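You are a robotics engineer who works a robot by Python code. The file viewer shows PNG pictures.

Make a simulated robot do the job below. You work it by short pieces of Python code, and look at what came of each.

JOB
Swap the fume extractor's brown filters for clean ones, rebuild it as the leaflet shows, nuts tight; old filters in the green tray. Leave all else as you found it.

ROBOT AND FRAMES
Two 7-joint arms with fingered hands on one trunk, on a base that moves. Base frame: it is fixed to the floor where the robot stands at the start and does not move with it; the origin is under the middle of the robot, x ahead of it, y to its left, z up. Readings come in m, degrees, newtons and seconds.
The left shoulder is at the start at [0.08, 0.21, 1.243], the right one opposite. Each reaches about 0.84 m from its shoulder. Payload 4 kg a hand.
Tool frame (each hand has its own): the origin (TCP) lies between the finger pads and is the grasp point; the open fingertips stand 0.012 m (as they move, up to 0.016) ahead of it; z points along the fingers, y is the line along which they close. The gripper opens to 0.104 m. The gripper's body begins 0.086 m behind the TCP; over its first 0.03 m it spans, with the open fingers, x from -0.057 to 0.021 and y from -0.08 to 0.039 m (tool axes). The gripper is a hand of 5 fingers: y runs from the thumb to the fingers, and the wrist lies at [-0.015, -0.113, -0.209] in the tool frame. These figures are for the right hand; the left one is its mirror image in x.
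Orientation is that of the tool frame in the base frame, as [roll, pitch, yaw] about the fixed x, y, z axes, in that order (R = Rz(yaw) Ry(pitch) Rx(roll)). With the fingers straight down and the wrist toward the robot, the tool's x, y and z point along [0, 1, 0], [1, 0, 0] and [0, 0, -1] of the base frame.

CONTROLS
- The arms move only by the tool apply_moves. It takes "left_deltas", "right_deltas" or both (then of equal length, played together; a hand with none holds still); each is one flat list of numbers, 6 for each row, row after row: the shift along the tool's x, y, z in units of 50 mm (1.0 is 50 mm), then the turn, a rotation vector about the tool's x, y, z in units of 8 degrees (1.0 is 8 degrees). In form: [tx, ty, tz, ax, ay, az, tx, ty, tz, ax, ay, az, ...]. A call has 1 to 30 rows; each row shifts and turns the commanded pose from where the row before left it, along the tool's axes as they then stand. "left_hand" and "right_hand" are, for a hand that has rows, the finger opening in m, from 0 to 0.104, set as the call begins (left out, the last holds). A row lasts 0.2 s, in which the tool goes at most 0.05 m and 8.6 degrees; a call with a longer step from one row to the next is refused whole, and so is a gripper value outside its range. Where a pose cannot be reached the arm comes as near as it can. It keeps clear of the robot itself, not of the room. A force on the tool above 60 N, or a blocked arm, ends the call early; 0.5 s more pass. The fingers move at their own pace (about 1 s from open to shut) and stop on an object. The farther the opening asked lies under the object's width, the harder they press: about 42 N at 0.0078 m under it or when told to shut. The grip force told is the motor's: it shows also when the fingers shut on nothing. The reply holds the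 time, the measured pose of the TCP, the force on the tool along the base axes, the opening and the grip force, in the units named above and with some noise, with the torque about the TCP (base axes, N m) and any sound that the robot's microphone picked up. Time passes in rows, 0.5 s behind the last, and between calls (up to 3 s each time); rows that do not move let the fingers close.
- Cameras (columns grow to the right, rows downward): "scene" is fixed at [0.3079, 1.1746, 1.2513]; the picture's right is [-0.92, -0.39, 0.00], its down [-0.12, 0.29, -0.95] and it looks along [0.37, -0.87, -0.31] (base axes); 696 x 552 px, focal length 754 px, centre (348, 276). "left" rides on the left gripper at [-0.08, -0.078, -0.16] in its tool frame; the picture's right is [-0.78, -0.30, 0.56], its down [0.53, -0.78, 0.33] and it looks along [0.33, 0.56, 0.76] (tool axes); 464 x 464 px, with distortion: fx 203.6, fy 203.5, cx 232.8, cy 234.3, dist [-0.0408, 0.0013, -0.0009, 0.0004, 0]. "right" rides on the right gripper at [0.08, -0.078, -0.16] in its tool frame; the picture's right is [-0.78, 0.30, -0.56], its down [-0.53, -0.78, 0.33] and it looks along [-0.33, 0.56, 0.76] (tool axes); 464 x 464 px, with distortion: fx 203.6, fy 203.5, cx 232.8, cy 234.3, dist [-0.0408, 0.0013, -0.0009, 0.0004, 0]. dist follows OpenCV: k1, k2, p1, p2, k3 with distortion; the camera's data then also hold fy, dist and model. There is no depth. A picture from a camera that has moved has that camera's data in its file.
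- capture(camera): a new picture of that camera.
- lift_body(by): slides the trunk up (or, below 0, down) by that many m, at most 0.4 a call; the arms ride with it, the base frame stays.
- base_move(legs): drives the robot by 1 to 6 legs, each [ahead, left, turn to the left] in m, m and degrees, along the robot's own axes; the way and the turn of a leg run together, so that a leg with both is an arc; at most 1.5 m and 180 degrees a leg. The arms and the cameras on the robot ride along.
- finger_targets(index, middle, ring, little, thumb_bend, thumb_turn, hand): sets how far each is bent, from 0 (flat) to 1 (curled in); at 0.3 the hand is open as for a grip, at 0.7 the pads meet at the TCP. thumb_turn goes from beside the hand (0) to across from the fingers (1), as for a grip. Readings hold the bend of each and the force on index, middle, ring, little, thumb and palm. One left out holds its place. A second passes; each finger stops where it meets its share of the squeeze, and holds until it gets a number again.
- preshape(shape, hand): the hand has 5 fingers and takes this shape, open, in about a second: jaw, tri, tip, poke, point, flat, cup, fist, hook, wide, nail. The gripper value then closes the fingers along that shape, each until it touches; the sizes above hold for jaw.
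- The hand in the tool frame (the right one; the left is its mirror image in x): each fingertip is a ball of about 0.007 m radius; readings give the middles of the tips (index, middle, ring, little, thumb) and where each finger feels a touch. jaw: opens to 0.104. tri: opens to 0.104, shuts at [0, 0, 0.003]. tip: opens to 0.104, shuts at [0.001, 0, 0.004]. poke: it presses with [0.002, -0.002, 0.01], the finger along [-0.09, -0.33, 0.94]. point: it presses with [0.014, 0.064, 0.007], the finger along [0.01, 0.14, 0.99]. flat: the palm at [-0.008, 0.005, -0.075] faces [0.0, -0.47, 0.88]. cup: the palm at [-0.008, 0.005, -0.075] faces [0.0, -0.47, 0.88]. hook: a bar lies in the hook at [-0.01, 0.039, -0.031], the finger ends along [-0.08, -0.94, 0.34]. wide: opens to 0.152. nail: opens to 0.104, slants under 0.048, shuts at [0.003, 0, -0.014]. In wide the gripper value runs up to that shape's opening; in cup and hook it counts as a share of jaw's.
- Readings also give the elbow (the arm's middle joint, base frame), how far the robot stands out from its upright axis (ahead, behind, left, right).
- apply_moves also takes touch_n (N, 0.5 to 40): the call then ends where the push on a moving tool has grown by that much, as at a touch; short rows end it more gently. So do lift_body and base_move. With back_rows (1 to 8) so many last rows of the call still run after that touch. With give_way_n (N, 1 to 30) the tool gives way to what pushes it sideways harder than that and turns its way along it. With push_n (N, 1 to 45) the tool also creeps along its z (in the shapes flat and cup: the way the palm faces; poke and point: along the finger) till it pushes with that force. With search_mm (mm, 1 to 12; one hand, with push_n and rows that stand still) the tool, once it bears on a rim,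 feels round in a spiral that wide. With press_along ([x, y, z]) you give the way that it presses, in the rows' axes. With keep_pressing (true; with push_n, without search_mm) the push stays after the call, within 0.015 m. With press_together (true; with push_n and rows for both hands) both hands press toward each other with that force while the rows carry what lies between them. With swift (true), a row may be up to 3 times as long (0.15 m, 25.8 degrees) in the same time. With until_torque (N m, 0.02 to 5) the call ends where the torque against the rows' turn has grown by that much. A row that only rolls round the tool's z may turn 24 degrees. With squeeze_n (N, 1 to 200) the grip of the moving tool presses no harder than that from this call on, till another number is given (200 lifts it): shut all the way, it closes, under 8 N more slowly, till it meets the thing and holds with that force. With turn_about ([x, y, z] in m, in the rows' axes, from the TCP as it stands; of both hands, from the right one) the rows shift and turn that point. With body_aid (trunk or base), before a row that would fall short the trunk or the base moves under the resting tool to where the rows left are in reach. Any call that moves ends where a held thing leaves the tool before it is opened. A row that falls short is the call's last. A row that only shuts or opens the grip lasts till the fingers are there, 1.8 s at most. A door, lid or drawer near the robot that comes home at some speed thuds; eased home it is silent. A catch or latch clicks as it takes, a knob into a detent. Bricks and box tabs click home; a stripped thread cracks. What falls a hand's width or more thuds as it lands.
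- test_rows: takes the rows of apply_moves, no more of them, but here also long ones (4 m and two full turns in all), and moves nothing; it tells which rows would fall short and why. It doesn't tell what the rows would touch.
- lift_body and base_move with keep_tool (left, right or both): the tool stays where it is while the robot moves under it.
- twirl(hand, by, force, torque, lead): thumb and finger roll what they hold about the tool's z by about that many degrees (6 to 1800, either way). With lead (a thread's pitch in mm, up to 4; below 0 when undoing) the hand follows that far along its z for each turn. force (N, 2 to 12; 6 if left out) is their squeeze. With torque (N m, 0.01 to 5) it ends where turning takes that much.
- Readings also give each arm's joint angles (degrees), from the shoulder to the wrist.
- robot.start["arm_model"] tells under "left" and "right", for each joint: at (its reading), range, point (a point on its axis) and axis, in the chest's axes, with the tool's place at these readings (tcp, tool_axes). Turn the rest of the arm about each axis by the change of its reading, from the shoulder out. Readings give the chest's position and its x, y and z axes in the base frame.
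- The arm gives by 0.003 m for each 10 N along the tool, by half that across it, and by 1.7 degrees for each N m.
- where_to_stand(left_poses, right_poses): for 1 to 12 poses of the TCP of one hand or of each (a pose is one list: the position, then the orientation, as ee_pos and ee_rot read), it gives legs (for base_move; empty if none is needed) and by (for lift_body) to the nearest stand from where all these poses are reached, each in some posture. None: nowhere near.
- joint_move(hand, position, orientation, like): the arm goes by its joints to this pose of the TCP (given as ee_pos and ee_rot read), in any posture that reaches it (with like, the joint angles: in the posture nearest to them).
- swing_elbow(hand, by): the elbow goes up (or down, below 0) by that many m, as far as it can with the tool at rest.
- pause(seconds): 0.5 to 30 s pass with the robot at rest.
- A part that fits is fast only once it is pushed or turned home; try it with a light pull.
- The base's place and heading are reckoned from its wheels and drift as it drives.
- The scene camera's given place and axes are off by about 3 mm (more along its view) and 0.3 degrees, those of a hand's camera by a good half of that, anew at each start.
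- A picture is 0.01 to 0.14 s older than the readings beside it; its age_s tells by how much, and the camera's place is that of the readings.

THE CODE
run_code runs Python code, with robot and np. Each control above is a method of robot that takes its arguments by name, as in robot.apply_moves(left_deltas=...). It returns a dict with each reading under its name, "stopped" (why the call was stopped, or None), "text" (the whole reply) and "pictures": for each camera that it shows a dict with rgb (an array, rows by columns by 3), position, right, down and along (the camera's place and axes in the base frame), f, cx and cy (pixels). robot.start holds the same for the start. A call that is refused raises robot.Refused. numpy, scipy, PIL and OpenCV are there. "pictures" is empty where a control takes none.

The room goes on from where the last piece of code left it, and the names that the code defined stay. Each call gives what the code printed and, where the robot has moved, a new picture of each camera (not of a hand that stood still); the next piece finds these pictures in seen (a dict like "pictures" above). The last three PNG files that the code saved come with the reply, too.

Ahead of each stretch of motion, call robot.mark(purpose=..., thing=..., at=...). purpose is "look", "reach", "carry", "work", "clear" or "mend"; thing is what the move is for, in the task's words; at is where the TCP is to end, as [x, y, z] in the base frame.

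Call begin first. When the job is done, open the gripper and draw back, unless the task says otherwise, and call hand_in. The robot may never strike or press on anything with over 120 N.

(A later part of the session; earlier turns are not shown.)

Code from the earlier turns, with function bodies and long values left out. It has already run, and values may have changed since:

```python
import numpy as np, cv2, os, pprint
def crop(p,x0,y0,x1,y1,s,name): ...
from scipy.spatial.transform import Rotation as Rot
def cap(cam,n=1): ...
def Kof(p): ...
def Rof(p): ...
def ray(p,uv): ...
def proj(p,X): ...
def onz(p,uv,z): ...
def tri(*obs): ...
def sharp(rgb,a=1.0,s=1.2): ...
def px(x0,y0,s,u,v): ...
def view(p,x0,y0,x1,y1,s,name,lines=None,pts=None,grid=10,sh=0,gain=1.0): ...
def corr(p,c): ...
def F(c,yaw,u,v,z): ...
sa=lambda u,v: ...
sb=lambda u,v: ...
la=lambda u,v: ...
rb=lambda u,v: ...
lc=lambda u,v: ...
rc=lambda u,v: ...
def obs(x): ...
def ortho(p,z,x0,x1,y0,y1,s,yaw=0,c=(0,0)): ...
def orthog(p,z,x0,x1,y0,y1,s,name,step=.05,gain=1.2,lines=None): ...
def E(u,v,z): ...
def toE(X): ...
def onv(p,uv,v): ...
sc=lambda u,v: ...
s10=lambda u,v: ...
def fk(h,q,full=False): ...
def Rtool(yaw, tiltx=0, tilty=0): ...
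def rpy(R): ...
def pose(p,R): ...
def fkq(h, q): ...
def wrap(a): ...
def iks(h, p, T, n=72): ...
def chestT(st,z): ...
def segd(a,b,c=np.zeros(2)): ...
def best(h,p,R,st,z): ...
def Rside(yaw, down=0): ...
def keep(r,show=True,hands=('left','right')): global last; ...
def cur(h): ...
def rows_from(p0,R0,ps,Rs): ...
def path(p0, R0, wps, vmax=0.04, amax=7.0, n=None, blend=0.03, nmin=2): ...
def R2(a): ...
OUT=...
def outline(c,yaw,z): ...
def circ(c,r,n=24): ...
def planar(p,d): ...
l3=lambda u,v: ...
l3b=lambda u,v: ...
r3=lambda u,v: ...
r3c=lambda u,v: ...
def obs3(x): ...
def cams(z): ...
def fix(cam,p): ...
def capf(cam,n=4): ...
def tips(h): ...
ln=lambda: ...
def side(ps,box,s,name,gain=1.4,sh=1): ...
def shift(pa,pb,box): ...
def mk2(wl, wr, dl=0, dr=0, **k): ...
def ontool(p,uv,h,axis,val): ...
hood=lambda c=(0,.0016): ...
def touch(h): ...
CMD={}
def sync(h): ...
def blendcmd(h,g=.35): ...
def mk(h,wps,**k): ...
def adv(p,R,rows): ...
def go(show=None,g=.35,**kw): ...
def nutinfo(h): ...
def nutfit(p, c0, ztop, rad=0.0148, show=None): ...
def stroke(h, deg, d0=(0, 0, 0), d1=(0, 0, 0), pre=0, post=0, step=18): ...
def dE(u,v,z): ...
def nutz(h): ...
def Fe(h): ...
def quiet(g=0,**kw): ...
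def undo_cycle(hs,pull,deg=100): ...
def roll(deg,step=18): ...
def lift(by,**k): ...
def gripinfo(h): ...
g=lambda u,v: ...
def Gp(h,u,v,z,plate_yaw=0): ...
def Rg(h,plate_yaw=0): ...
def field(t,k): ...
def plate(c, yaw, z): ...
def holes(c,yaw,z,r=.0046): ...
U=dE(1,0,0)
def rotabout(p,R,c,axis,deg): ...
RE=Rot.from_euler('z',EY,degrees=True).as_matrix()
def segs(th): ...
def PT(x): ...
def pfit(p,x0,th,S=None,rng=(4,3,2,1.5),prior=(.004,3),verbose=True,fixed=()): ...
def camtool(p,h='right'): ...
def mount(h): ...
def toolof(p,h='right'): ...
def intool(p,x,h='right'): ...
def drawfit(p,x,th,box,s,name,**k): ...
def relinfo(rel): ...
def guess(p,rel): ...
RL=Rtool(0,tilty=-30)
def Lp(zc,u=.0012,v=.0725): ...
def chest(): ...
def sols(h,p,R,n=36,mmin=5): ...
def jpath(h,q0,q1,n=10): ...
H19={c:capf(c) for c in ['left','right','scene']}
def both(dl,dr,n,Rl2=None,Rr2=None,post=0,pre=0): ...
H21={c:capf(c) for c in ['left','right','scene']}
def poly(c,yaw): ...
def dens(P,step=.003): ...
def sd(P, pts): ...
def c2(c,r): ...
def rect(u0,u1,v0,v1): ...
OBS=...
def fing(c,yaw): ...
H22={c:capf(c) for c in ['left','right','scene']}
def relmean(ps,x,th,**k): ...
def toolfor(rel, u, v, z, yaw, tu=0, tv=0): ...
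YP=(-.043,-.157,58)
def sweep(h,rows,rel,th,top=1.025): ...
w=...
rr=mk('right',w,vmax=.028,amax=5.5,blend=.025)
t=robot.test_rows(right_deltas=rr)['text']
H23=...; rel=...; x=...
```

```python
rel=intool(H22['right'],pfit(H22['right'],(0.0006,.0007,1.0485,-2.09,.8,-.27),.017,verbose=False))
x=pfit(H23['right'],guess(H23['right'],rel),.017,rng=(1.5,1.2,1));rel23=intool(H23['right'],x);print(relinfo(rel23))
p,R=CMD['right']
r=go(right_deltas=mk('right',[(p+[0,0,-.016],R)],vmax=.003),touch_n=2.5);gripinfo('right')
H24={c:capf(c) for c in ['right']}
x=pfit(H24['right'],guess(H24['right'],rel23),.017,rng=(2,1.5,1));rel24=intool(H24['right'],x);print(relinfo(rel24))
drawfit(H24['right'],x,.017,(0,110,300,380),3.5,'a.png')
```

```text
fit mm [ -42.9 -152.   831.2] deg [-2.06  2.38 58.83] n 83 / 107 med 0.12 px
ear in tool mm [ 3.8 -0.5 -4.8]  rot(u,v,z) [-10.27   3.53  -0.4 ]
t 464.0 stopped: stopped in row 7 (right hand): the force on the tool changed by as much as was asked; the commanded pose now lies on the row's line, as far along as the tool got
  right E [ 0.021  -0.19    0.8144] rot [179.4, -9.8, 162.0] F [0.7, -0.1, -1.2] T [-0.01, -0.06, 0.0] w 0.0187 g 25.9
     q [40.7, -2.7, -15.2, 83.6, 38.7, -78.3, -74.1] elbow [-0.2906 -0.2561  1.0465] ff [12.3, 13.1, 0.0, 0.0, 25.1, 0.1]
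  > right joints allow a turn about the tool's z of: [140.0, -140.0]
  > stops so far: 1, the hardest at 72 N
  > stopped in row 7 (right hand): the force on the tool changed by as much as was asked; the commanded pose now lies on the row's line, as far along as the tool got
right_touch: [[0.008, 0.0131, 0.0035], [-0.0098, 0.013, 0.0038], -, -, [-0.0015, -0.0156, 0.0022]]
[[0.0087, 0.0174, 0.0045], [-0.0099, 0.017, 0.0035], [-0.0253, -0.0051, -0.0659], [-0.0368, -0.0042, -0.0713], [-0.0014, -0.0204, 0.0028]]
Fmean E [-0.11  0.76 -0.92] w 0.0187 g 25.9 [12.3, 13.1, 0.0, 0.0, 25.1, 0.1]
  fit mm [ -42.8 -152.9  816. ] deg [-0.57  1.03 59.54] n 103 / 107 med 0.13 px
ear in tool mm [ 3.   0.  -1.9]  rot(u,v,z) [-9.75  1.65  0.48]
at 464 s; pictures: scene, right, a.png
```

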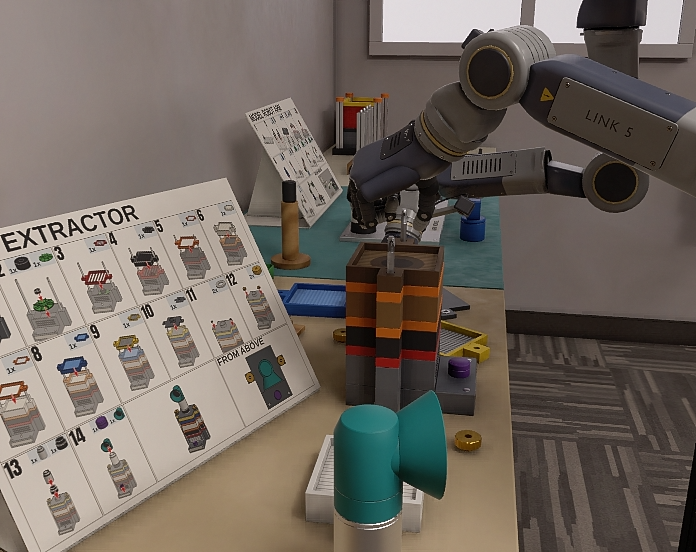

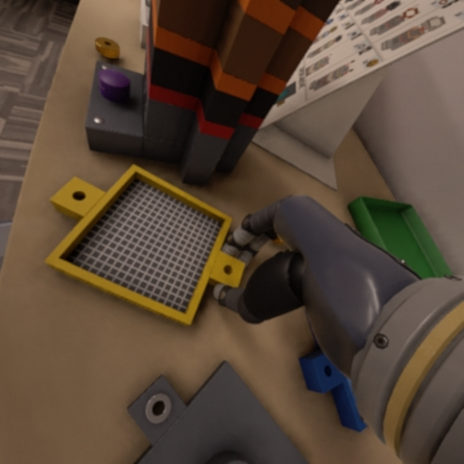

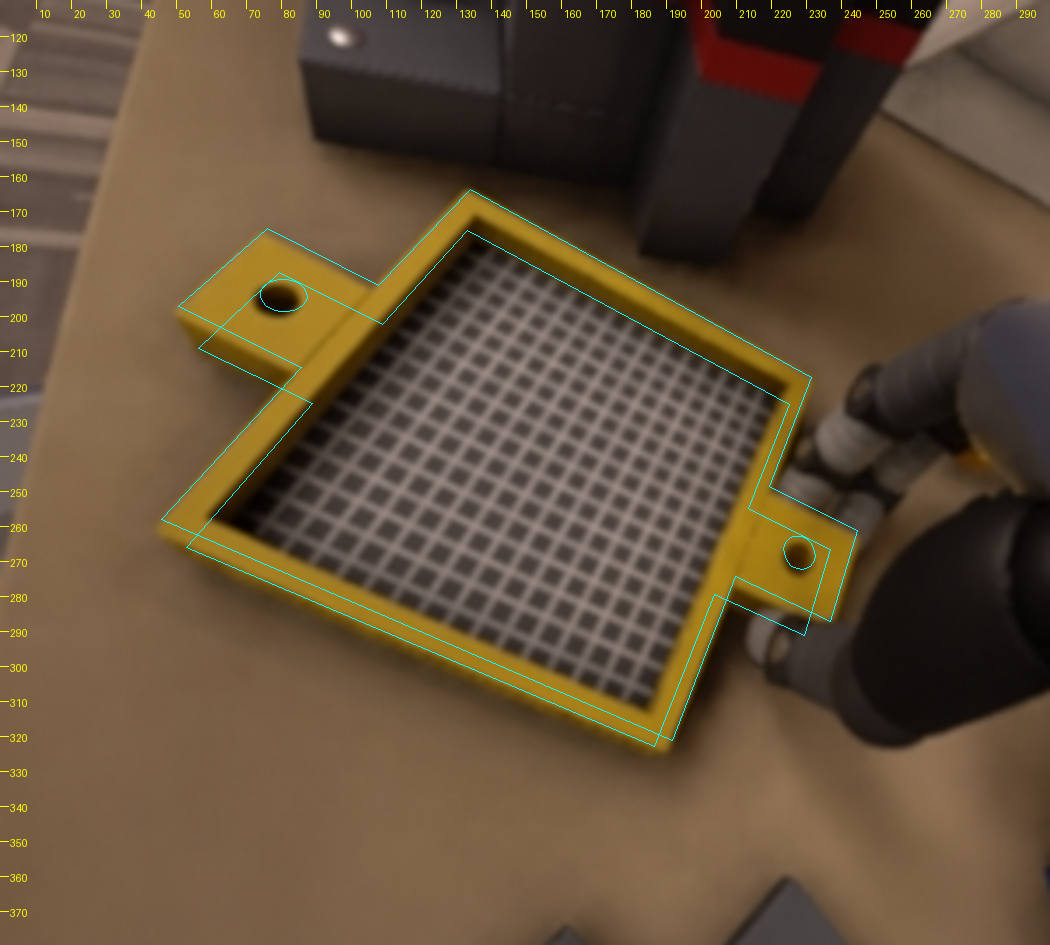

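```python
p,R=CMD['right']
r=go(right_deltas=mk('right',[(p+[0,0,-.0015],R)],n=2),g=.3)
YEL_park=(CMD['right'][0].copy(),CMD['right'][1].copy())
def Rp_(zc,tilt=0,u=.003,v=-.0706):   # right TCP for a pinch whose contacts' middle is at height zc
    R=Rtool(0,tilty=tilt);return E(u,v,zc)-R@np.array([0,0,.004]),R
RG=Rp_(.9730,3);LG=Lp(.9715)
p,R=CMD['right']
wr=[(p+dE(0,0,.05),R),(E(.012,-.16,.94),Rtool(25,tilty=6)),(RG[0]+dE(0,-.03,.012),RG[1]),RG]
rr=[0.]*12+mk('right',wr,vmax=.035,amax=7,blend=.02)
n=len(rr)//6;rl=mk('left',[(LG,RL)],n=10);rl=[0.]*6*(n-10)+rl
t=robot.test_rows(left_deltas=rl,right_deltas=rr)['text'];print(n,t)
p,R=CMD['right']
for row in np.reshape(rr,(-1,6)):
    p,R=adv(p,R,row);T=np.array([toE(p+R@np.array(a)) for a in [(.009,.03,.004),(.009,.045,-.005),(0,-.031,.003),(.015,.05,-.03)]]);print(toE(p).round(3),(sd(OBS['stack'],T[:,:2])*1e3).round(0))
```

```text
t 464.6 stopped: None
  right E [ 0.0192 -0.1895  0.8136] rot [179.0, -9.7, 162.0] F [0.6, -0.3, 4.2] T [0.0, -0.13, -0.04] w 0.0186 g 26.1
     q [40.6, -2.6, -15.2, 83.2, 38.9, -78.0, -74.4] elbow [-0.293  -0.2552  1.0425] ff [12.1, 19.6, 0.1, 0.0, 26.2, 0.1]
  > right joints allow a turn about the tool's z of: [140.0, -140.0]
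  > stops so far: 1, the hardest at 72 N
    right measured-commanded mm [-1.7321  0.4997  0.7   ] deg [ 0.34 -0.22 -0.07]
15 every row is in reach
left fingertips at the last pose, as now bent (base frame): [[0.61, 0.396, 0.972], [0.57, 0.421, 1.012], [0.563, 0.438, 1.01], [0.559, 0.451, 1.011], [0.55, 0.383, 0.973]]
right fingertips at the last pose, as now bent (base frame): [[0.628, 0.261, 0.972], [0.632, 0.244, 0.971], [0.615, 0.22, 1.04], [0.618, 0.208, 1.044], [0.594, 0.244, 0.972]]
[ 0.02  -0.19   0.813] [ 78.  69. 134.  64.]
[ 0.02  -0.19   0.813] [ 78.  69. 134.  64.]
[ 0.02  -0.19   0.823] [ 78.  69. 134.  64.]
[ 0.02  -0.19   0.852] [ 78.  69. 134.  64.]
[ 0.019 -0.186  0.873] [ 75.  67. 129.  63.]
[ 0.018 -0.18   0.888] [ 71.  65. 121.  61.]
[ 0.016 -0.174  0.903] [ 68.  64. 112.  60.]
[ 0.014 -0.168  0.918] [ 64.  63. 104.  60.]
[ 0.013 -0.162  0.933] [61. 62. 95. 59.]
[ 0.011 -0.151  0.947] [54. 57. 80. 55.]
[ 0.008 -0.136  0.96 ] [42. 48. 62. 48.]
[ 0.006 -0.12   0.973] [31. 41. 44. 43.]
[ 0.004 -0.103  0.984] [21. 35. 26. 34.]
[ 0.003 -0.08   0.981] [17. 17. 15. 13.]
[ 0.003 -0.071  0.977] [ 8.  8. 15.  3.]
at 465 s; pictures: scene
```

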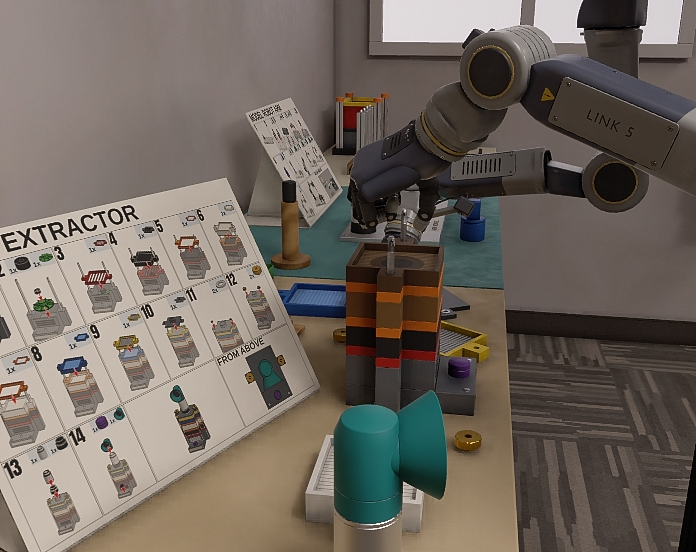

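```python
robot.mark(purpose='reach',thing='the dark brown filter, by both ears',at=list(RG[0]))
p,R=CMD['right']
wr=[(p+dE(0,0,.05),R),(E(.012,-.165,.94),Rtool(25,tilty=6)),(RG[0]+dE(0,-.035,.012),RG[1]),(RG[0]+dE(0,-.009,.002),RG[1])]
rr=[0.]*12+mk('right',wr,vmax=.035,amax=7,blend=.02)
rr[6:9]=[float(a) for a in R.T@np.array([0,0,.001])/.05]
n=len(rr)//6;rl=mk('left',[(LG,RL)],n=10);rl=[0.]*6*(n-10)+rl
r=go(left_deltas=rl,right_deltas=rr,right_hand=.048,g=.5)
H25={c:capf(c) for c in ['left','right','scene']}
x=pfit(H25['right'],(.0005,.0005,.9822,0,0,0),.019);print(relinfo(intool(H25['right'],x)))
drawfit(H25['right'],x,.019,(0,110,300,380),3.5,'a.png',gain=1.4)
```

```text
t 469.9 stopped: None
  left E [0.0018 0.0752 0.9755] rot [180.0, 30.0, 102.7] F [-0.3, -0.5, -0.2] T [0.0, -0.04, -0.03] w 0.0454 g 0.0
     q [76.4, 32.9, -104.3, 107.8, 43.8, -52.4, 27.5] elbow [-0.3864  0.3059  1.0945] ff [0.0, 0.1, 0.0, 0.1, 0.0, 0.0]
  right E [ 0.0047 -0.0837  0.9782] rot [179.9, -3.0, 102.7] F [-0.9, 0.4, 0.3] T [-0.02, 0.01, 0.03] w 0.047 g 0.0
     q [38.1, -13.6, -62.2, 119.4, -30.2, -79.2, 32.1] elbow [-0.3385 -0.2523  1.0543] ff [0.0, 0.0, 0.0, 0.0, 0.0, 0.0]
  > left joints allow a turn about the tool's z of: [190.0, -140.0]
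  > right joints allow a turn about the tool's z of: [10.0, -260.0]
  > stops so far: 1, the hardest at 72 N
    left measured-commanded mm [-0.3678  0.7109  0.5359] deg [ 0.   -0.   -0.21]
    right measured-commanded mm [ 1.6852 -3.9365 -1.7945] deg [ 0.02 -0.1  -0.22]
  fit mm [  0.5  -0.1 983.1] deg [-0.27  0.25 -0.1 ] n 100 / 107 med 0.11 px
ear in tool mm [15.4 -4.2 -4.9]  rot(u,v,z) [-3.24  0.19  0.06]
at 470 s; pictures: scene, right, left, a.png
```

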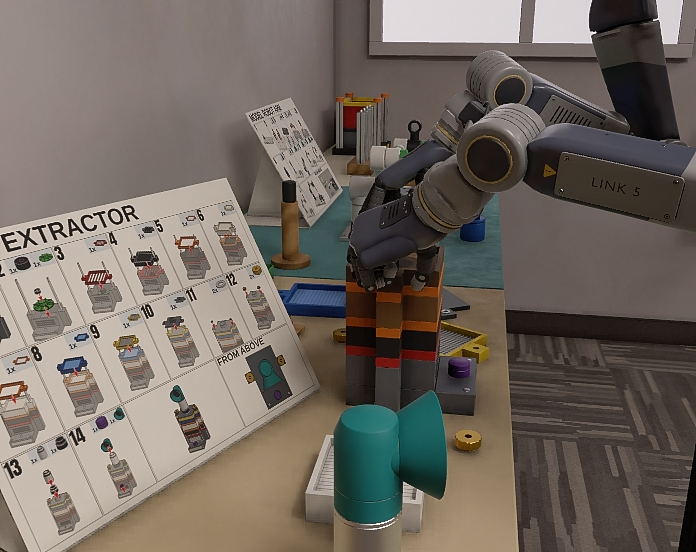

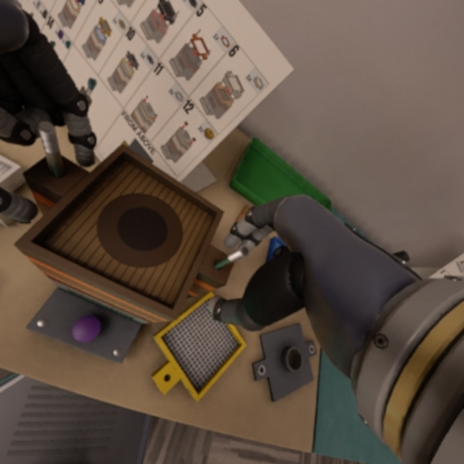

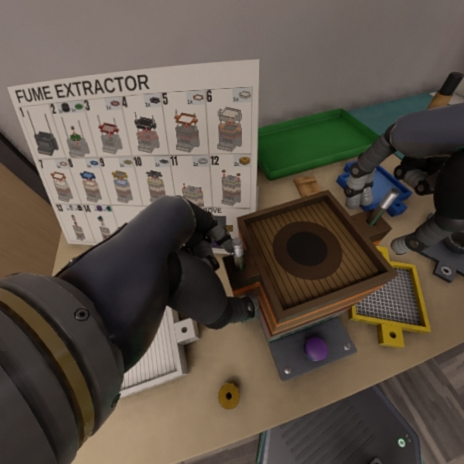

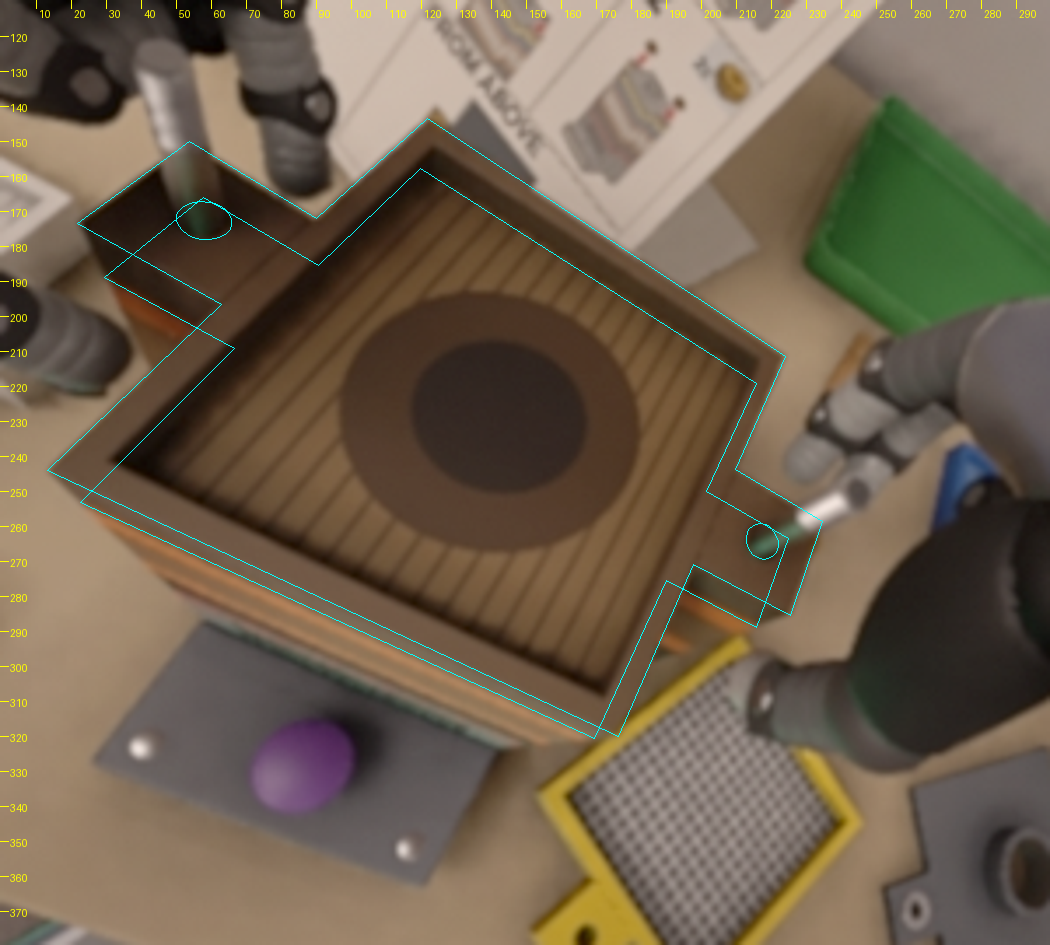

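```python
def relto(h,pic,d):
    # new commanded pose after a shift d in the tool frame
    p,R=CMD[h];return p+R@np.array(d),R
sync('right');P_,R_=toolof(H25['right']);CMD['right']=((CMD['right'][0]+P_)/2,CMD['right'][1])
tg=relto('right',None,[.0125,-.002,.0009])
r=go(right_deltas=mk('right',[tg],vmax=.008),g=.3)
r=go(left_deltas=[0.]*24,right_deltas=[0.]*24,left_hand=0.,right_hand=0.,g=.1);gripinfo('right');gripinfo('left')
H26={c:capf(c) for c in ['left','right','scene']}
x=pfit(H26['right'],x,.019);rel=intool(H26['right'],x);print(relinfo(rel))
view(H25['left'],245,95,395,195,7,'a.png',gain=1.3,sh=1)
view(H23['right'],325,185,455,295,8,'b.png',gain=1.3,sh=1)
view(H25['right'],220,125,345,225,8,'c.png',gain=1.3,sh=1)
```

```text
t 471.1 stopped: None
  right E [ 0.0015 -0.0691  0.9789] rot [180.0, -3.2, 102.7] F [0.0, -0.3, -0.3] T [0.0, 0.0, -0.03] w 0.047 g 0.0
     q [38.2, -10.9, -66.8, 118.1, -31.0, -81.6, 36.6] elbow [-0.3314 -0.2595  1.0495] ff [0.2, 0.0, 0.0, 0.0, 0.1, 0.0]
  > right joints allow a turn about the tool's z of: [30.0, -260.0]
  > stops so far: 1, the hardest at 72 N
    right measured-commanded mm [-1.213   2.4238  1.1616] deg [0.17 0.14 0.01]
t 473.4 stopped: None
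  left E [0.0026 0.0746 0.9745] rot [180.0, 30.0, 102.7] F [1.1, 0.2, 0.5] T [-0.03, -0.03, 0.02] w 0.0236 g 7.5
     q [76.4, 32.8, -104.3, 107.8, 43.8, -52.4, 27.6] elbow [-0.387   0.3043  1.0952] ff [8.0, 0.1, 0.1, 0.0, 6.6, 0.0]
  right E [ 0.0016 -0.0688  0.9787] rot [180.0, -3.2, 102.7] F [-0.5, 0.1, 0.7] T [0.01, 0.01, -0.02] w 0.0179 g 17.8
     q [38.2, -11.1, -66.7, 118.1, -31.1, -81.5, 36.6] elbow [-0.3278 -0.2561  1.0496] ff [14.8, 11.9, 0.0, 0.0, 25.7, 0.1]
  > left joints allow a turn about the tool's z of: [190.0, -140.0]
  > right joints allow a turn about the tool's z of: [30.0, -260.0]
  > stops so far: 1, the hardest at 72 N
    left measured-commanded mm [ 0.6039 -0.2355 -0.7321] deg [ 0.   -0.   -0.11]
    right measured-commanded mm [-0.782   1.989   0.6131] deg [0.12 0.1  0.  ]
right_touch: [[0.0077, 0.014, 0.0044], [-0.0085, 0.0144, 0.0044], -, -, [-0.0006, -0.0148, 0.0027]]
[[0.0075, 0.0175, 0.0048], [-0.008, 0.0183, 0.0033], [-0.0244, -0.0056, -0.0647], [-0.0363, -0.0058, -0.0708], [-0.0002, -0.0193, 0.0028]]
Fmean E [ 0.69 -0.6   0.17] w 0.0179 g 17.8 [14.8, 11.9, 0.0, 0.0, 25.7, 0.1]
left_touch: [[-0.0012, 0.0134, 0.004], -, -, -, [-0.0005, -0.0146, 0.0028]]
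[[-0.0004, 0.0173, 0.0049], [0.0087, -0.0033, -0.0567], [0.0249, -0.0067, -0.0646], [0.036, -0.0068, -0.0703], [-0.0004, -0.0204, 0.003]]
Fmean E [ 0.72  0.09 -0.04] w 0.0236 g 7.5 [8.0, 0.1, 0.1, 0.0, 6.6, 0.0]
  fit mm [  0.5  -0.5 984.2] deg [-0.13  0.21 -0.14] n 98 / 107 med 0.07 px
ear in tool mm [ 1.4 -1.9 -4.8]  rot(u,v,z) [-3.21  0.21  0.05]
at 473 s; pictures: scene, right, left, a.png, b.png, c.png
```

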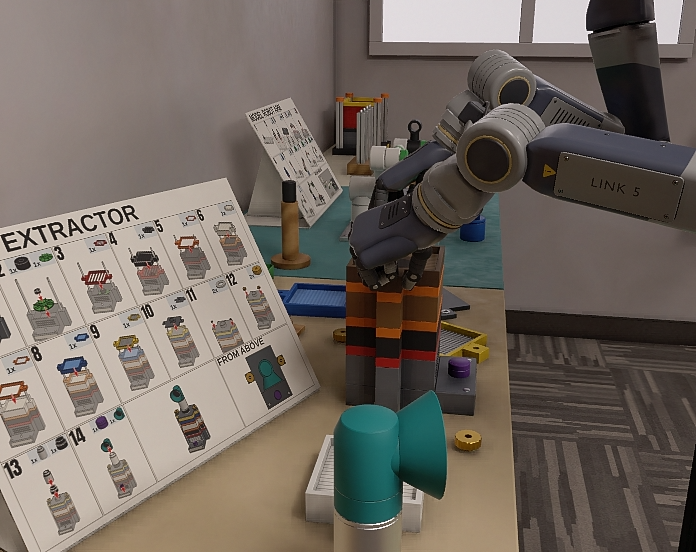

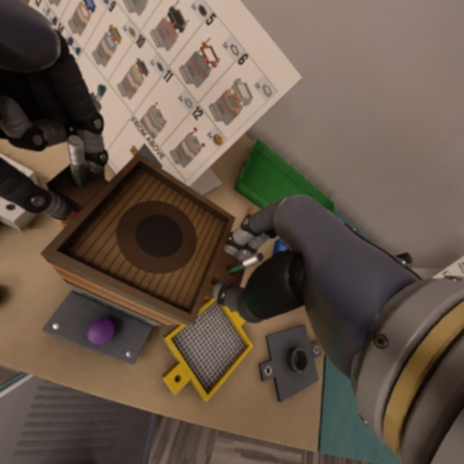

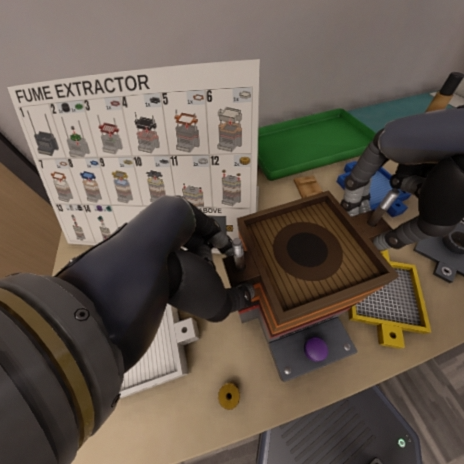

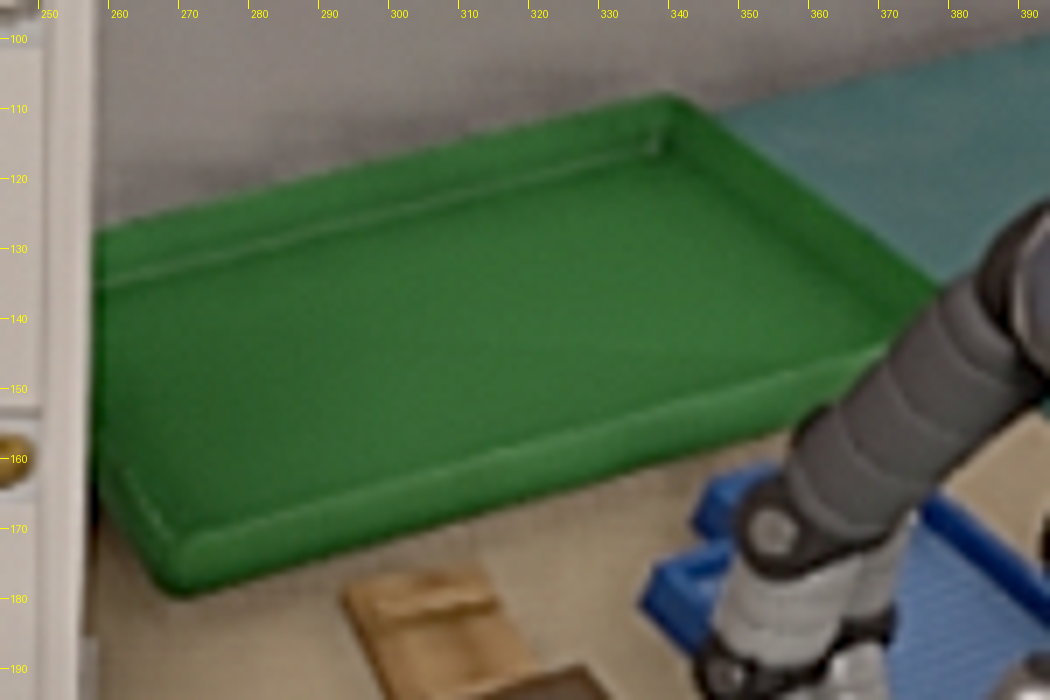

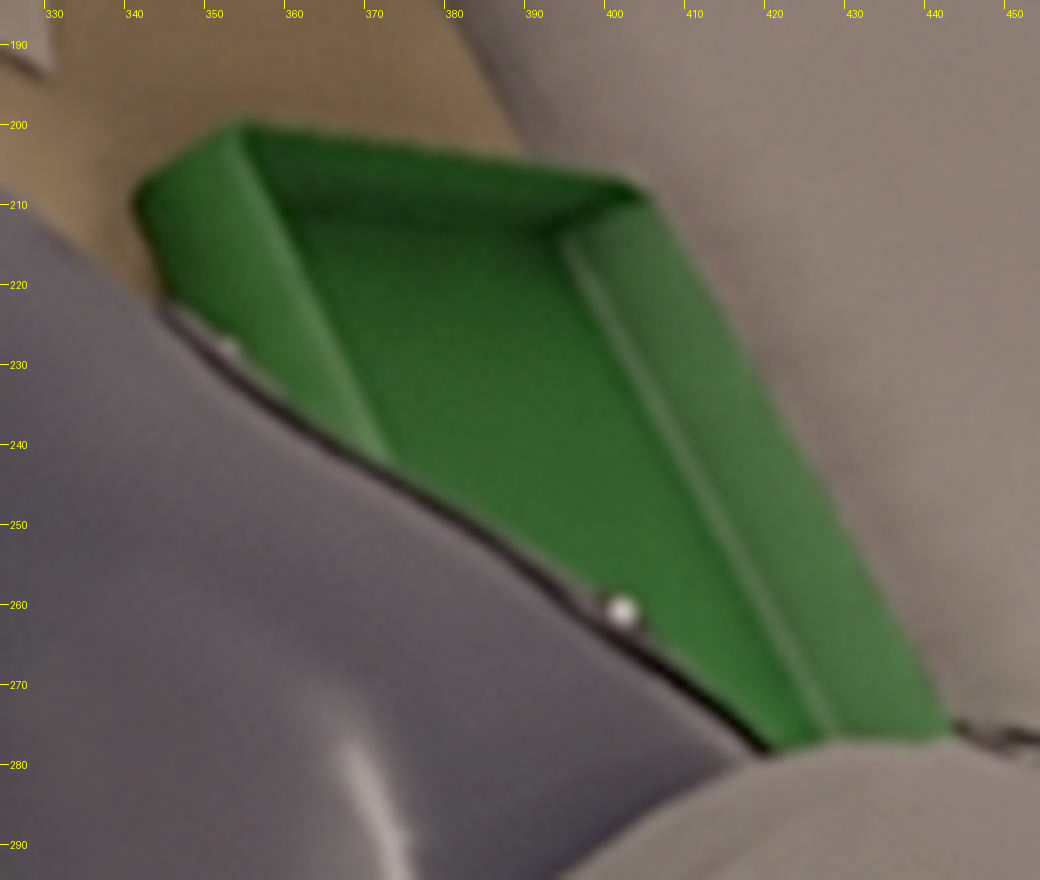

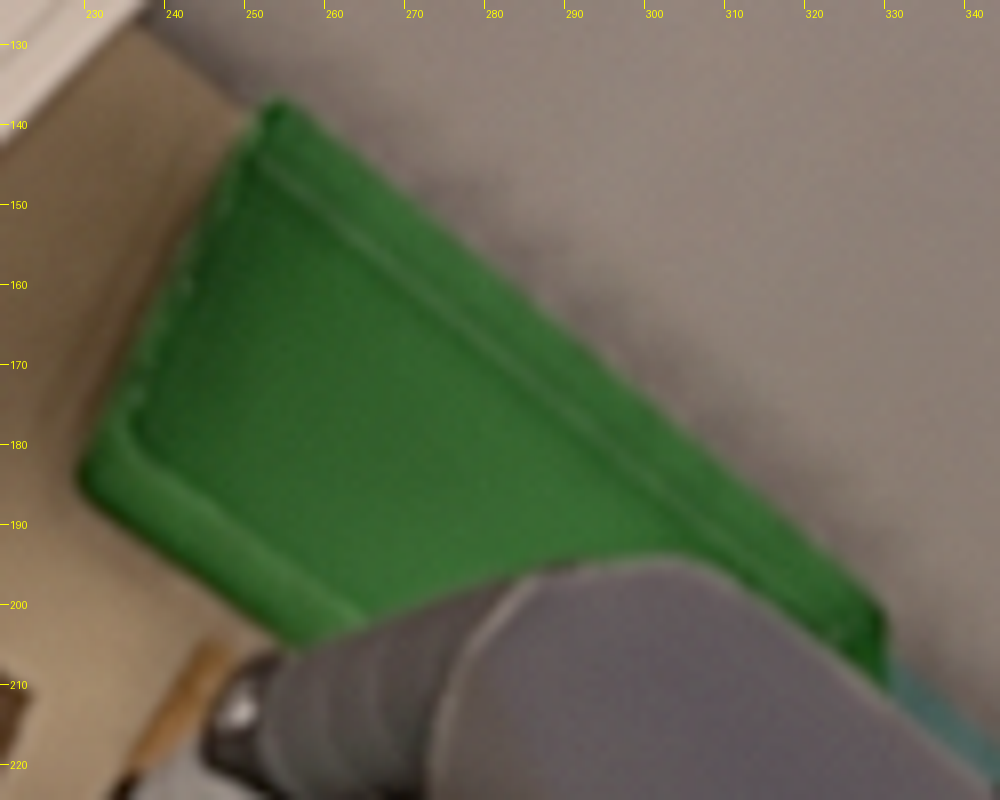

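```python
def box3(u0,u1,v0,v1,z): return np.vstack([np.linspace(E(*a,z),E(*b,z),12) for a,b in zip(rect(u0,u1,v0,v1)[:-1],rect(u0,u1,v0,v1)[1:])])
TR=dict(u0=.280,u1=.474,v0=-.413,v1=-.088,z=.828)
Ls=[box3(TR['u0'],TR['u1'],TR['v0'],TR['v1'],z) for z in (TR['z'],.80)]+[np.linspace(E(.5,-.5,.8),E(.5,0,.8),12)]
view(H19['left'],255,115,405,215,7,'a.png',gain=1.3,sh=1,lines=Ls)
view(H23['right'],325,175,455,295,8,'b.png',gain=1.3,sh=1,lines=Ls)
view(H25['right'],220,120,345,225,8,'c.png',gain=1.3,sh=1,lines=Ls)
```

```text
at 473 s; pictures: a.png, b.png, c.png
```

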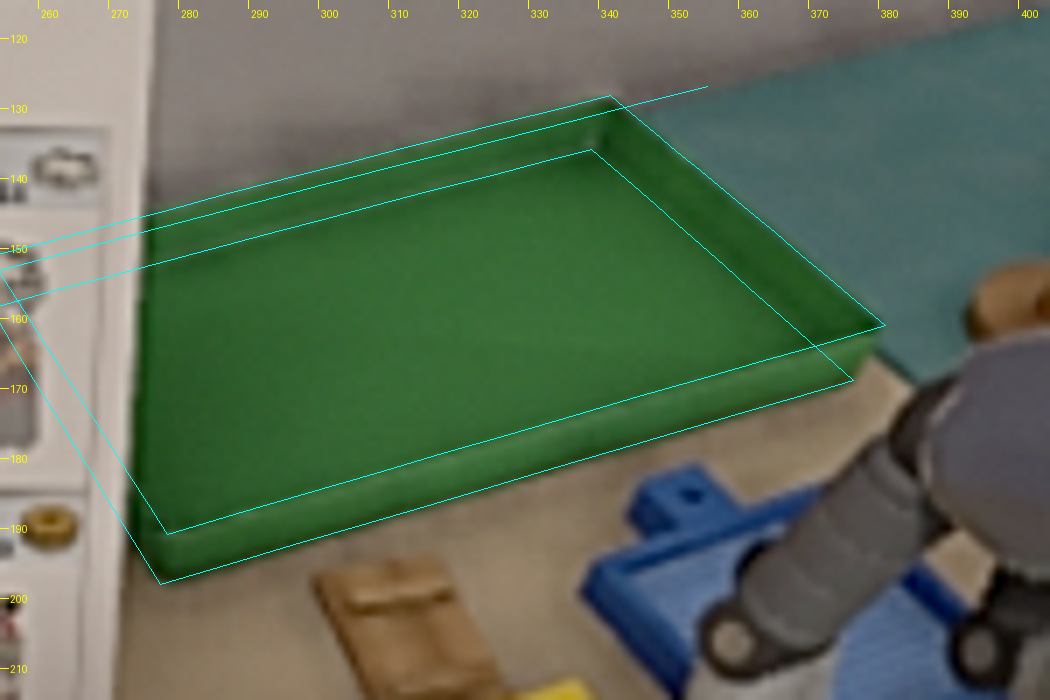

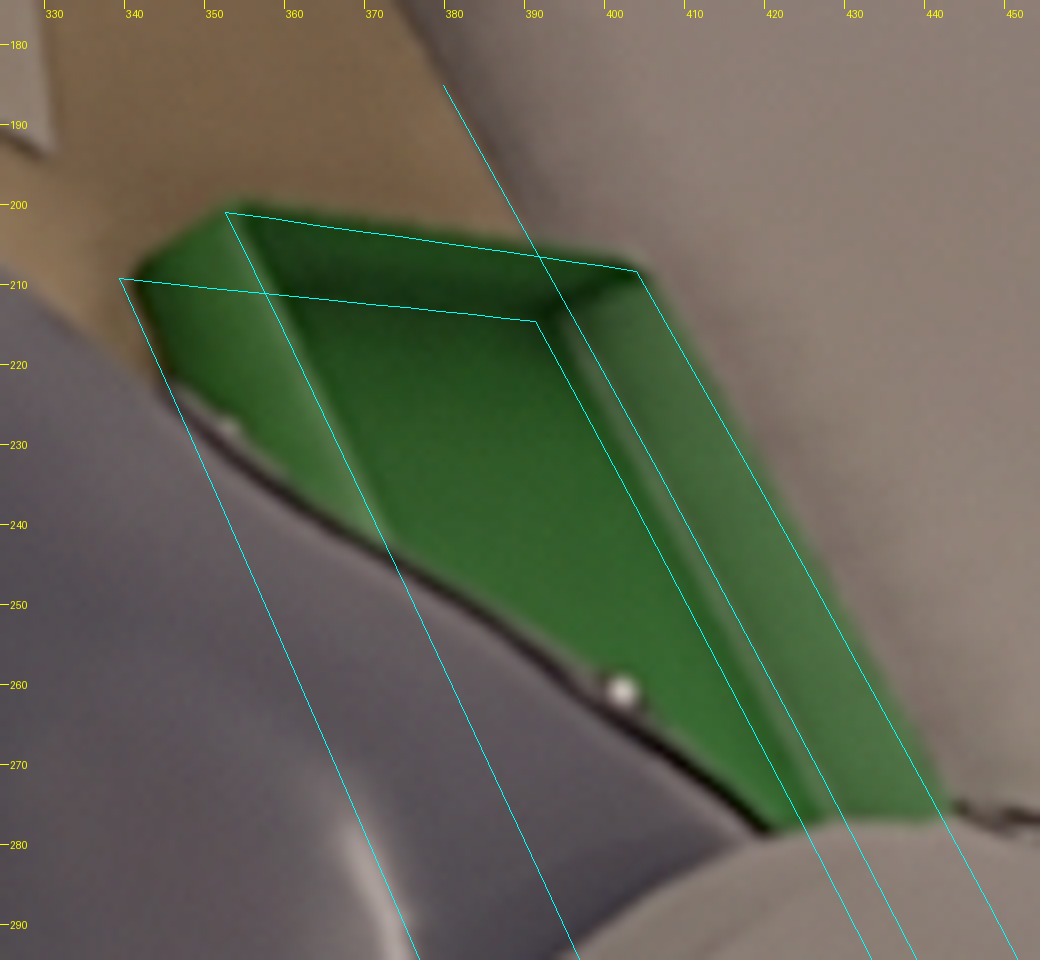

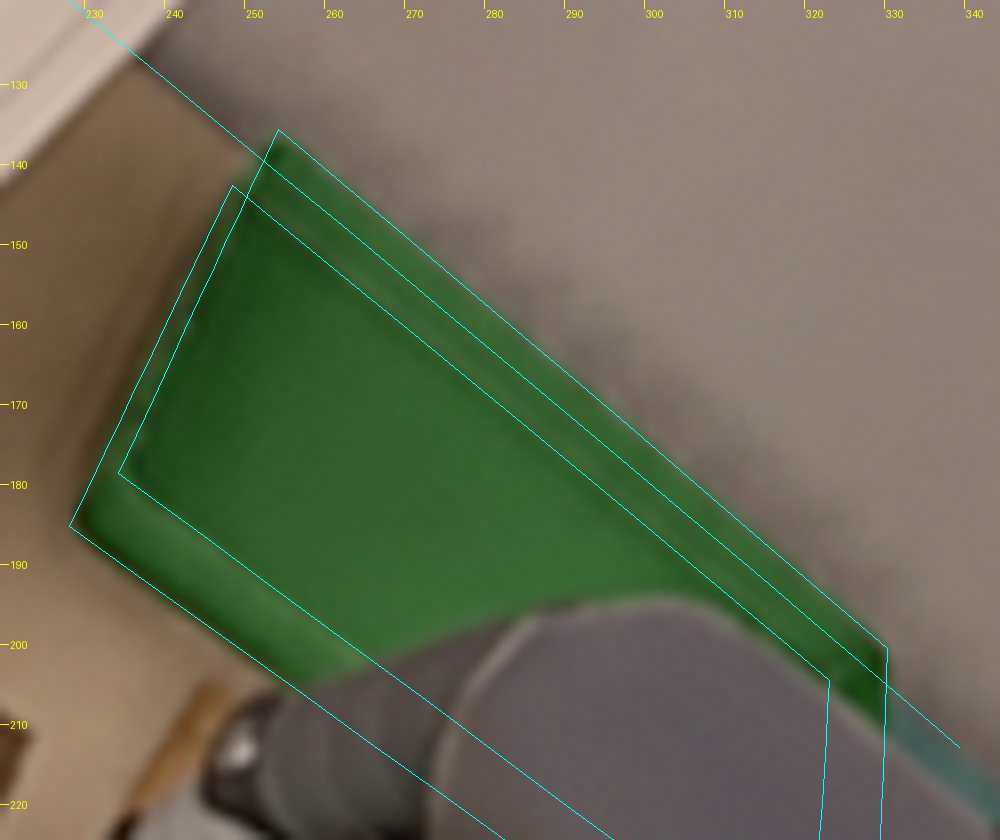

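```python
TI=dict(u0=.286,u1=.471,v0=-.408,v1=-.093,z=.829,zf=.804)
def hand_sph(op=.006):
    S=[]
    for xx,xp,yp in ((.009,.015,.038),(-.009,-.008,.043)):
        S+=[(xx,.018+op,.004,.007),((xx+xp)/2,.031+op*.9,-.004,.008),((xx+xp)/2,.035+op*.9,-.015,.008),(xp,yp+op*.8,-.027,.0095),(xp,yp-.002,-.05,.011),(xp,.035,-.07,.013)]
    S+=[(0,-.020-op,.003,.008),(0,-.028-op*.9,-.011,.0095),(0,-.033-op*.6,-.028,.01),(0,-.039,-.045,.013),(0,-.04,-.07,.018)]
    S+=[(-.026,.012,-.032,.0085),(-.026,-.012,-.04,.008),(-.042,.012,-.038,.0085),(-.04,-.01,-.045,.008),(-.045,.025,-.07,.013)]
    return np.array(S)
HS=hand_sph()
def toolE(c,yaw,ztop,tilt,depth):
    # tool pose (in E axes) for a plate at c; depth: middle of the contacts under the top
    Rz_=Rot.from_euler('z',yaw,degrees=True).as_matrix();R=Rz_@RE.T@Rtool(0,tilty=tilt)
    return np.r_[c,ztop]+Rz_@np.array([0.002,-.0715,-depth])-R@np.array([0,0,.004]),R
def wallclear(P,r):
    # distance of points to the tray's four walls (4 mm thick, up to the rim) and to the room's wall
    din=np.min([P[:,0]-TI['u0'],TI['u1']-P[:,0],P[:,1]-TI['v0'],TI['v1']-P[:,1]],0)
    dh=np.maximum(0,np.maximum(din,-din-.004));dz=np.maximum(0,P[:,2]-TI['z'])
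    return min((np.hypot(dh,dz)-r).min(),(.5-P[:,0]-r).min())
def sdplate(c,yaw,P):
    a=np.radians(yaw);d=(P[:,:2]-c)@np.array([[np.cos(a),-np.sin(a)],[np.sin(a),np.cos(a)]]);d=abs(d)
    def b(hx,hy): q=d-[hx,hy];return np.linalg.norm(np.maximum(q,0),axis=1)+np.minimum(q.max(1),0)
    return np.minimum(b(.055,.055),b(.014,.083))
def score(z,detail=False,t2=34):
    c1,y1,c2_,y2=z[:2],z[2],z[3:5],z[5];out=[]
    for c,y,th,tilt,dep in ((c1,y1,.019,9,.0085),(c2_,y2,.0315,t2,.011)):
        P=poly(c,y);out.append(np.min([P[:,0]-TI['u0'],TI['u1']-P[:,0],P[:,1]-TI['v0'],TI['v1']-P[:,1]]))
        p,R=toolE(c,y,TI['zf']+th,tilt,dep);Q=p+HS[:,:3]@R.T;out.append(wallclear(Q,HS[:,3]))
    out.append(min(sdplate(c1,y1,poly(c2_,y2)).min(),sdplate(c2_,y2,poly(c1,y1)).min()))
    out.append((np.hypot(np.maximum(0,sdplate(c1,y1,Q)),np.maximum(0,Q[:,2]-TI['zf']-.019))-HS[:,3]).min())
    return np.array(out) if detail else -min(out)
from scipy.optimize import differential_evolution
for name,(va,vb) in {'first left':((-.23,-.15),(-.36,-.27)),'first right':((-.36,-.27),(-.23,-.15))}.items():
    for ya in ((-70,-10),(10,70),(-10,10)):
      for yb in ((-70,-10),(10,70),(-10,10)):
        o=differential_evolution(score,[(.34,.41),va,ya,(.34,.41),vb,yb],seed=1,maxiter=40,popsize=8,tol=1e-3,polish=False)
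        if -o.fun>.004: print(name,o.x.round(3),(score(o.x,True)*1e3).round(1))
```

```text
first left [  0.38   -0.169 -69.783   0.405  -0.313   6.256] [  5.4   4.8   5.    4.8   4.7 145.3]
first right [  0.382  -0.323 -67.365   0.385  -0.177 -47.402] [6.9 6.1 5.9 5.8 8.7 7.1]
first right [  0.383  -0.326 -69.982   0.369  -0.176  31.872] [5.7 5.8 5.6 9.6 6.3 5.6]
at 473 s; pictures: none, as the robot has not moved
```

```python
HS=hand_sph(.004)
def reach(c,y,th,tilt,dep,cz):
    p,R=toolE(c,y,TI['zf']+th,tilt,dep);c0,Rc=chest();c0=c0.copy();c0[2]=cz
    S=[s for s in iks('right',Rc.T@(E(*p)-c0),Rc.T@RE@R,36) if s[1][5]<0 and -10<=s[0]<=100 and s[1][1]>-25]
    if not S: return None
    s=max(S,key=lambda s:min(s[2],25)-abs(s[0]-30)*.05);return s[0],s[1].round(0).tolist(),round(s[2])
import time;t0=time.time();RES=[]
for name,(va,vb) in {'first left':((-.22,-.15),(-.35,-.28)),'first right':((-.35,-.28),(-.22,-.15))}.items():
    for ya in ((-100,-45),(-45,0),(0,45),(45,100)):
      for yb in ((-100,-45),(-45,0),(0,45),(45,100)):
        o=differential_evolution(lambda z:score(z,t2=26),[(.34,.41),va,ya,(.34,.41),vb,yb],seed=1,maxiter=45,popsize=7,tol=1e-3,polish=False)
        if -o.fun>.0062:
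            z=o.x;RES.append(z);print(name,z.round(3),(score(z,True,26)*1e3).round(1))
            print('      ',reach(z[:2],z[2],.019,9,.0085,1.2),reach(z[3:5],z[5],.0315,26,.01,1.2))
print(time.time()-t0)
```

```text
first left [  0.38   -0.179 -81.024   0.38   -0.313 -83.787] [ 6.9  6.9  6.7  6.7 20.4 53.1]
       (np.float64(10.0), [-2.0, 55.0, -12.0, 33.0, -28.0, -90.0, 107.0], 25) (np.float64(30.0), [32.0, 42.0, -44.0, 63.0, -15.0, -83.0, 114.0], 32)
first left [  0.38   -0.159 -85.178   0.378  -0.301 -44.32 ] [  7.1   7.   14.5   7.6   7.8 111. ]
       (np.float64(30.0), [-1.0, 62.0, -33.0, 24.0, -8.0, -91.0, 118.0], 22) (np.float64(30.0), [50.0, 40.0, -46.0, 66.0, 11.0, -55.0, 63.0], 57)
first left [  0.379  -0.163 -84.11    0.395  -0.311   4.38 ] [  7.5   7.5  13.5   7.9  10.3 150.7]
       (np.float64(20.0), [-2.0, 60.0, -22.0, 26.0, -18.0, -91.0, 115.0], 24) None
first left [  0.37   -0.185 -26.188   0.38   -0.336 -83.79 ] [10.3 15.2  6.7  6.7 19.  57.3]
       (np.float64(30.0), [31.0, 46.0, -40.0, 57.0, 7.0, -62.0, 50.0], 53) (np.float64(30.0), [35.0, 41.0, -44.0, 64.0, -14.0, -81.0, 112.0], 34)
first left [  0.382  -0.183  23.704   0.38   -0.329 -83.803] [ 8.   8.8  6.7  6.7  6.9 68. ]
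       None (np.float64(30.0), [34.0, 42.0, -44.0, 63.0, -14.0, -82.0, 113.0], 33)
first right [  0.379  -0.335 -84.103   0.384  -0.184 -49.451] [ 7.5  7.5  9.7  9.3 18.4 10.5]
       (np.float64(30.0), [25.0, 52.0, -37.0, 45.0, -10.0, -88.0, 102.0], 27) (np.float64(30.0), [33.0, 40.0, -46.0, 67.0, -4.0, -64.0, 87.0], 51)
first right [  0.38   -0.338 -84.116   0.38   -0.181 -42.781] [ 7.5  7.5 10.  11.6 23.6 11.7]
       (np.float64(30.0), [25.0, 52.0, -37.0, 45.0, -10.0, -88.0, 102.0], 27) (np.float64(30.0), [36.0, 40.0, -46.0, 67.0, 2.0, -60.0, 78.0], 55)
first right [  0.379  -0.337 -84.115   0.383  -0.186  13.134] [ 7.5  7.5  8.8 19.1 11.5 11.3]
       (np.float64(30.0), [25.0, 52.0, -37.0, 45.0, -10.0, -88.0, 102.0], 27) None
first right [  0.386  -0.3   -26.588   0.38   -0.16  -83.783] [11.6  7.7  6.7  6.7  7.3 40.6]
       (np.float64(30.0), [40.0, 50.0, -38.0, 48.0, 16.0, -56.0, 35.0], 46) (np.float64(30.0), [7.0, 48.0, -39.0, 50.0, -16.0, -90.0, 128.0], 25)
first right [  0.388  -0.311   5.632   0.38   -0.164 -83.786] [12.7  8.5  6.7  6.7  9.3 44.6]
       None (np.float64(30.0), [8.0, 48.0, -39.0, 51.0, -16.0, -90.0, 128.0], 25)
36.54939556121826
at 473 s; pictures: none, as the robot has not moved
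```

```python
robot.mark(purpose='carry',thing='the dark brown filter',at=list(E(.309,-.343,.818)))
def liftoff(dz,roll_deg,n,post=3):
    pl,Rl=CMD['left'];pr,Rr=CMD['right']
    p2,R2=rotabout(pr,Rr,pr+Rr@np.array([0,0,.004]),U,roll_deg)
    return dict(left_deltas=mk('left',[(pl+[0,0,dz],Rl)],n=n)+[0.]*6*post,right_deltas=mk('right',[(p2+[0,0,dz],R2)],n=n)+[0.]*6*post)
sync('left');CMD['left']=(CMD['left'][0],RL)
P_,R_=toolof(H26['right']);CMD['right']=((cur('right')[0]+P_)/2,CMD['right'][1])
kw=liftoff(.075,3.5,16);print(robot.test_rows(**kw)['text'].split('\n')[0])
r=go(**kw,touch_n=7,g=.1);print(Fe('left'),Fe('right'))
H27={c:capf(c) for c in ['left','right','scene']}
x=pfit(H27['right'],guess(H27['right'],rel)+[0,0,-.004,-3.2,0,0],.019);rel=intool(H27['right'],x);print(relinfo(rel))
drawfit(H27['right'],x,.019,(0,110,260,340),4,'a.png',gain=1.4)
```

```text
every row is in reach
t 477.6 stopped: None
  left E [0.0026 0.074  1.0504] rot [180.0, 30.0, 102.7] F [-0.5, -0.3, -0.1] T [0.0, 0.05, -0.01] w 0.0244 g 7.6
     q [66.8, 37.8, -90.0, 116.4, 47.2, -64.7, 35.6] elbow [-0.3544  0.3263  1.1076] ff [6.9, 0.1, 0.1, 0.1, 7.5, 0.0]
  right E [ 0.0005 -0.0688  1.0527] rot [179.9, -6.9, 102.8] F [1.3, -0.6, -1.4] T [-0.03, 0.02, -0.1] w 0.0173 g 26.2
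     q [32.3, 14.3, -71.7, 127.3, -13.7, -104.8, 52.0] elbow [-0.202  -0.3072  1.0492] ff [15.9, 12.3, 0.1, 0.1, 26.4, 0.0]
  > left joints allow a turn about the tool's z of: [200.0, -130.0]
  > right joints allow a turn about the tool's z of: [10.0, -270.0]
  > stops so far: 1, the hardest at 72 N
    left measured-commanded mm [-0.0366 -0.6072  0.9   ] deg [-0.   -0.   -0.21]
    right measured-commanded mm [-1.3456  1.1202 -1.3434] deg [0.33 0.02 0.1 ]
[-0.622   0.4196 -0.25  ] [ 0.3803 -0.2206 -0.79  ]
  fit mm [  -2.8    2.6 1060.3] deg [-0.47 -0.41 -1.11] n 90 / 107 med 0.10 px
ear in tool mm [ 1.9 -4.5 -7.4]  rot(u,v,z) [-7.16 -0.51 -1.02]
at 478 s; pictures: scene, right, left, a.png
```

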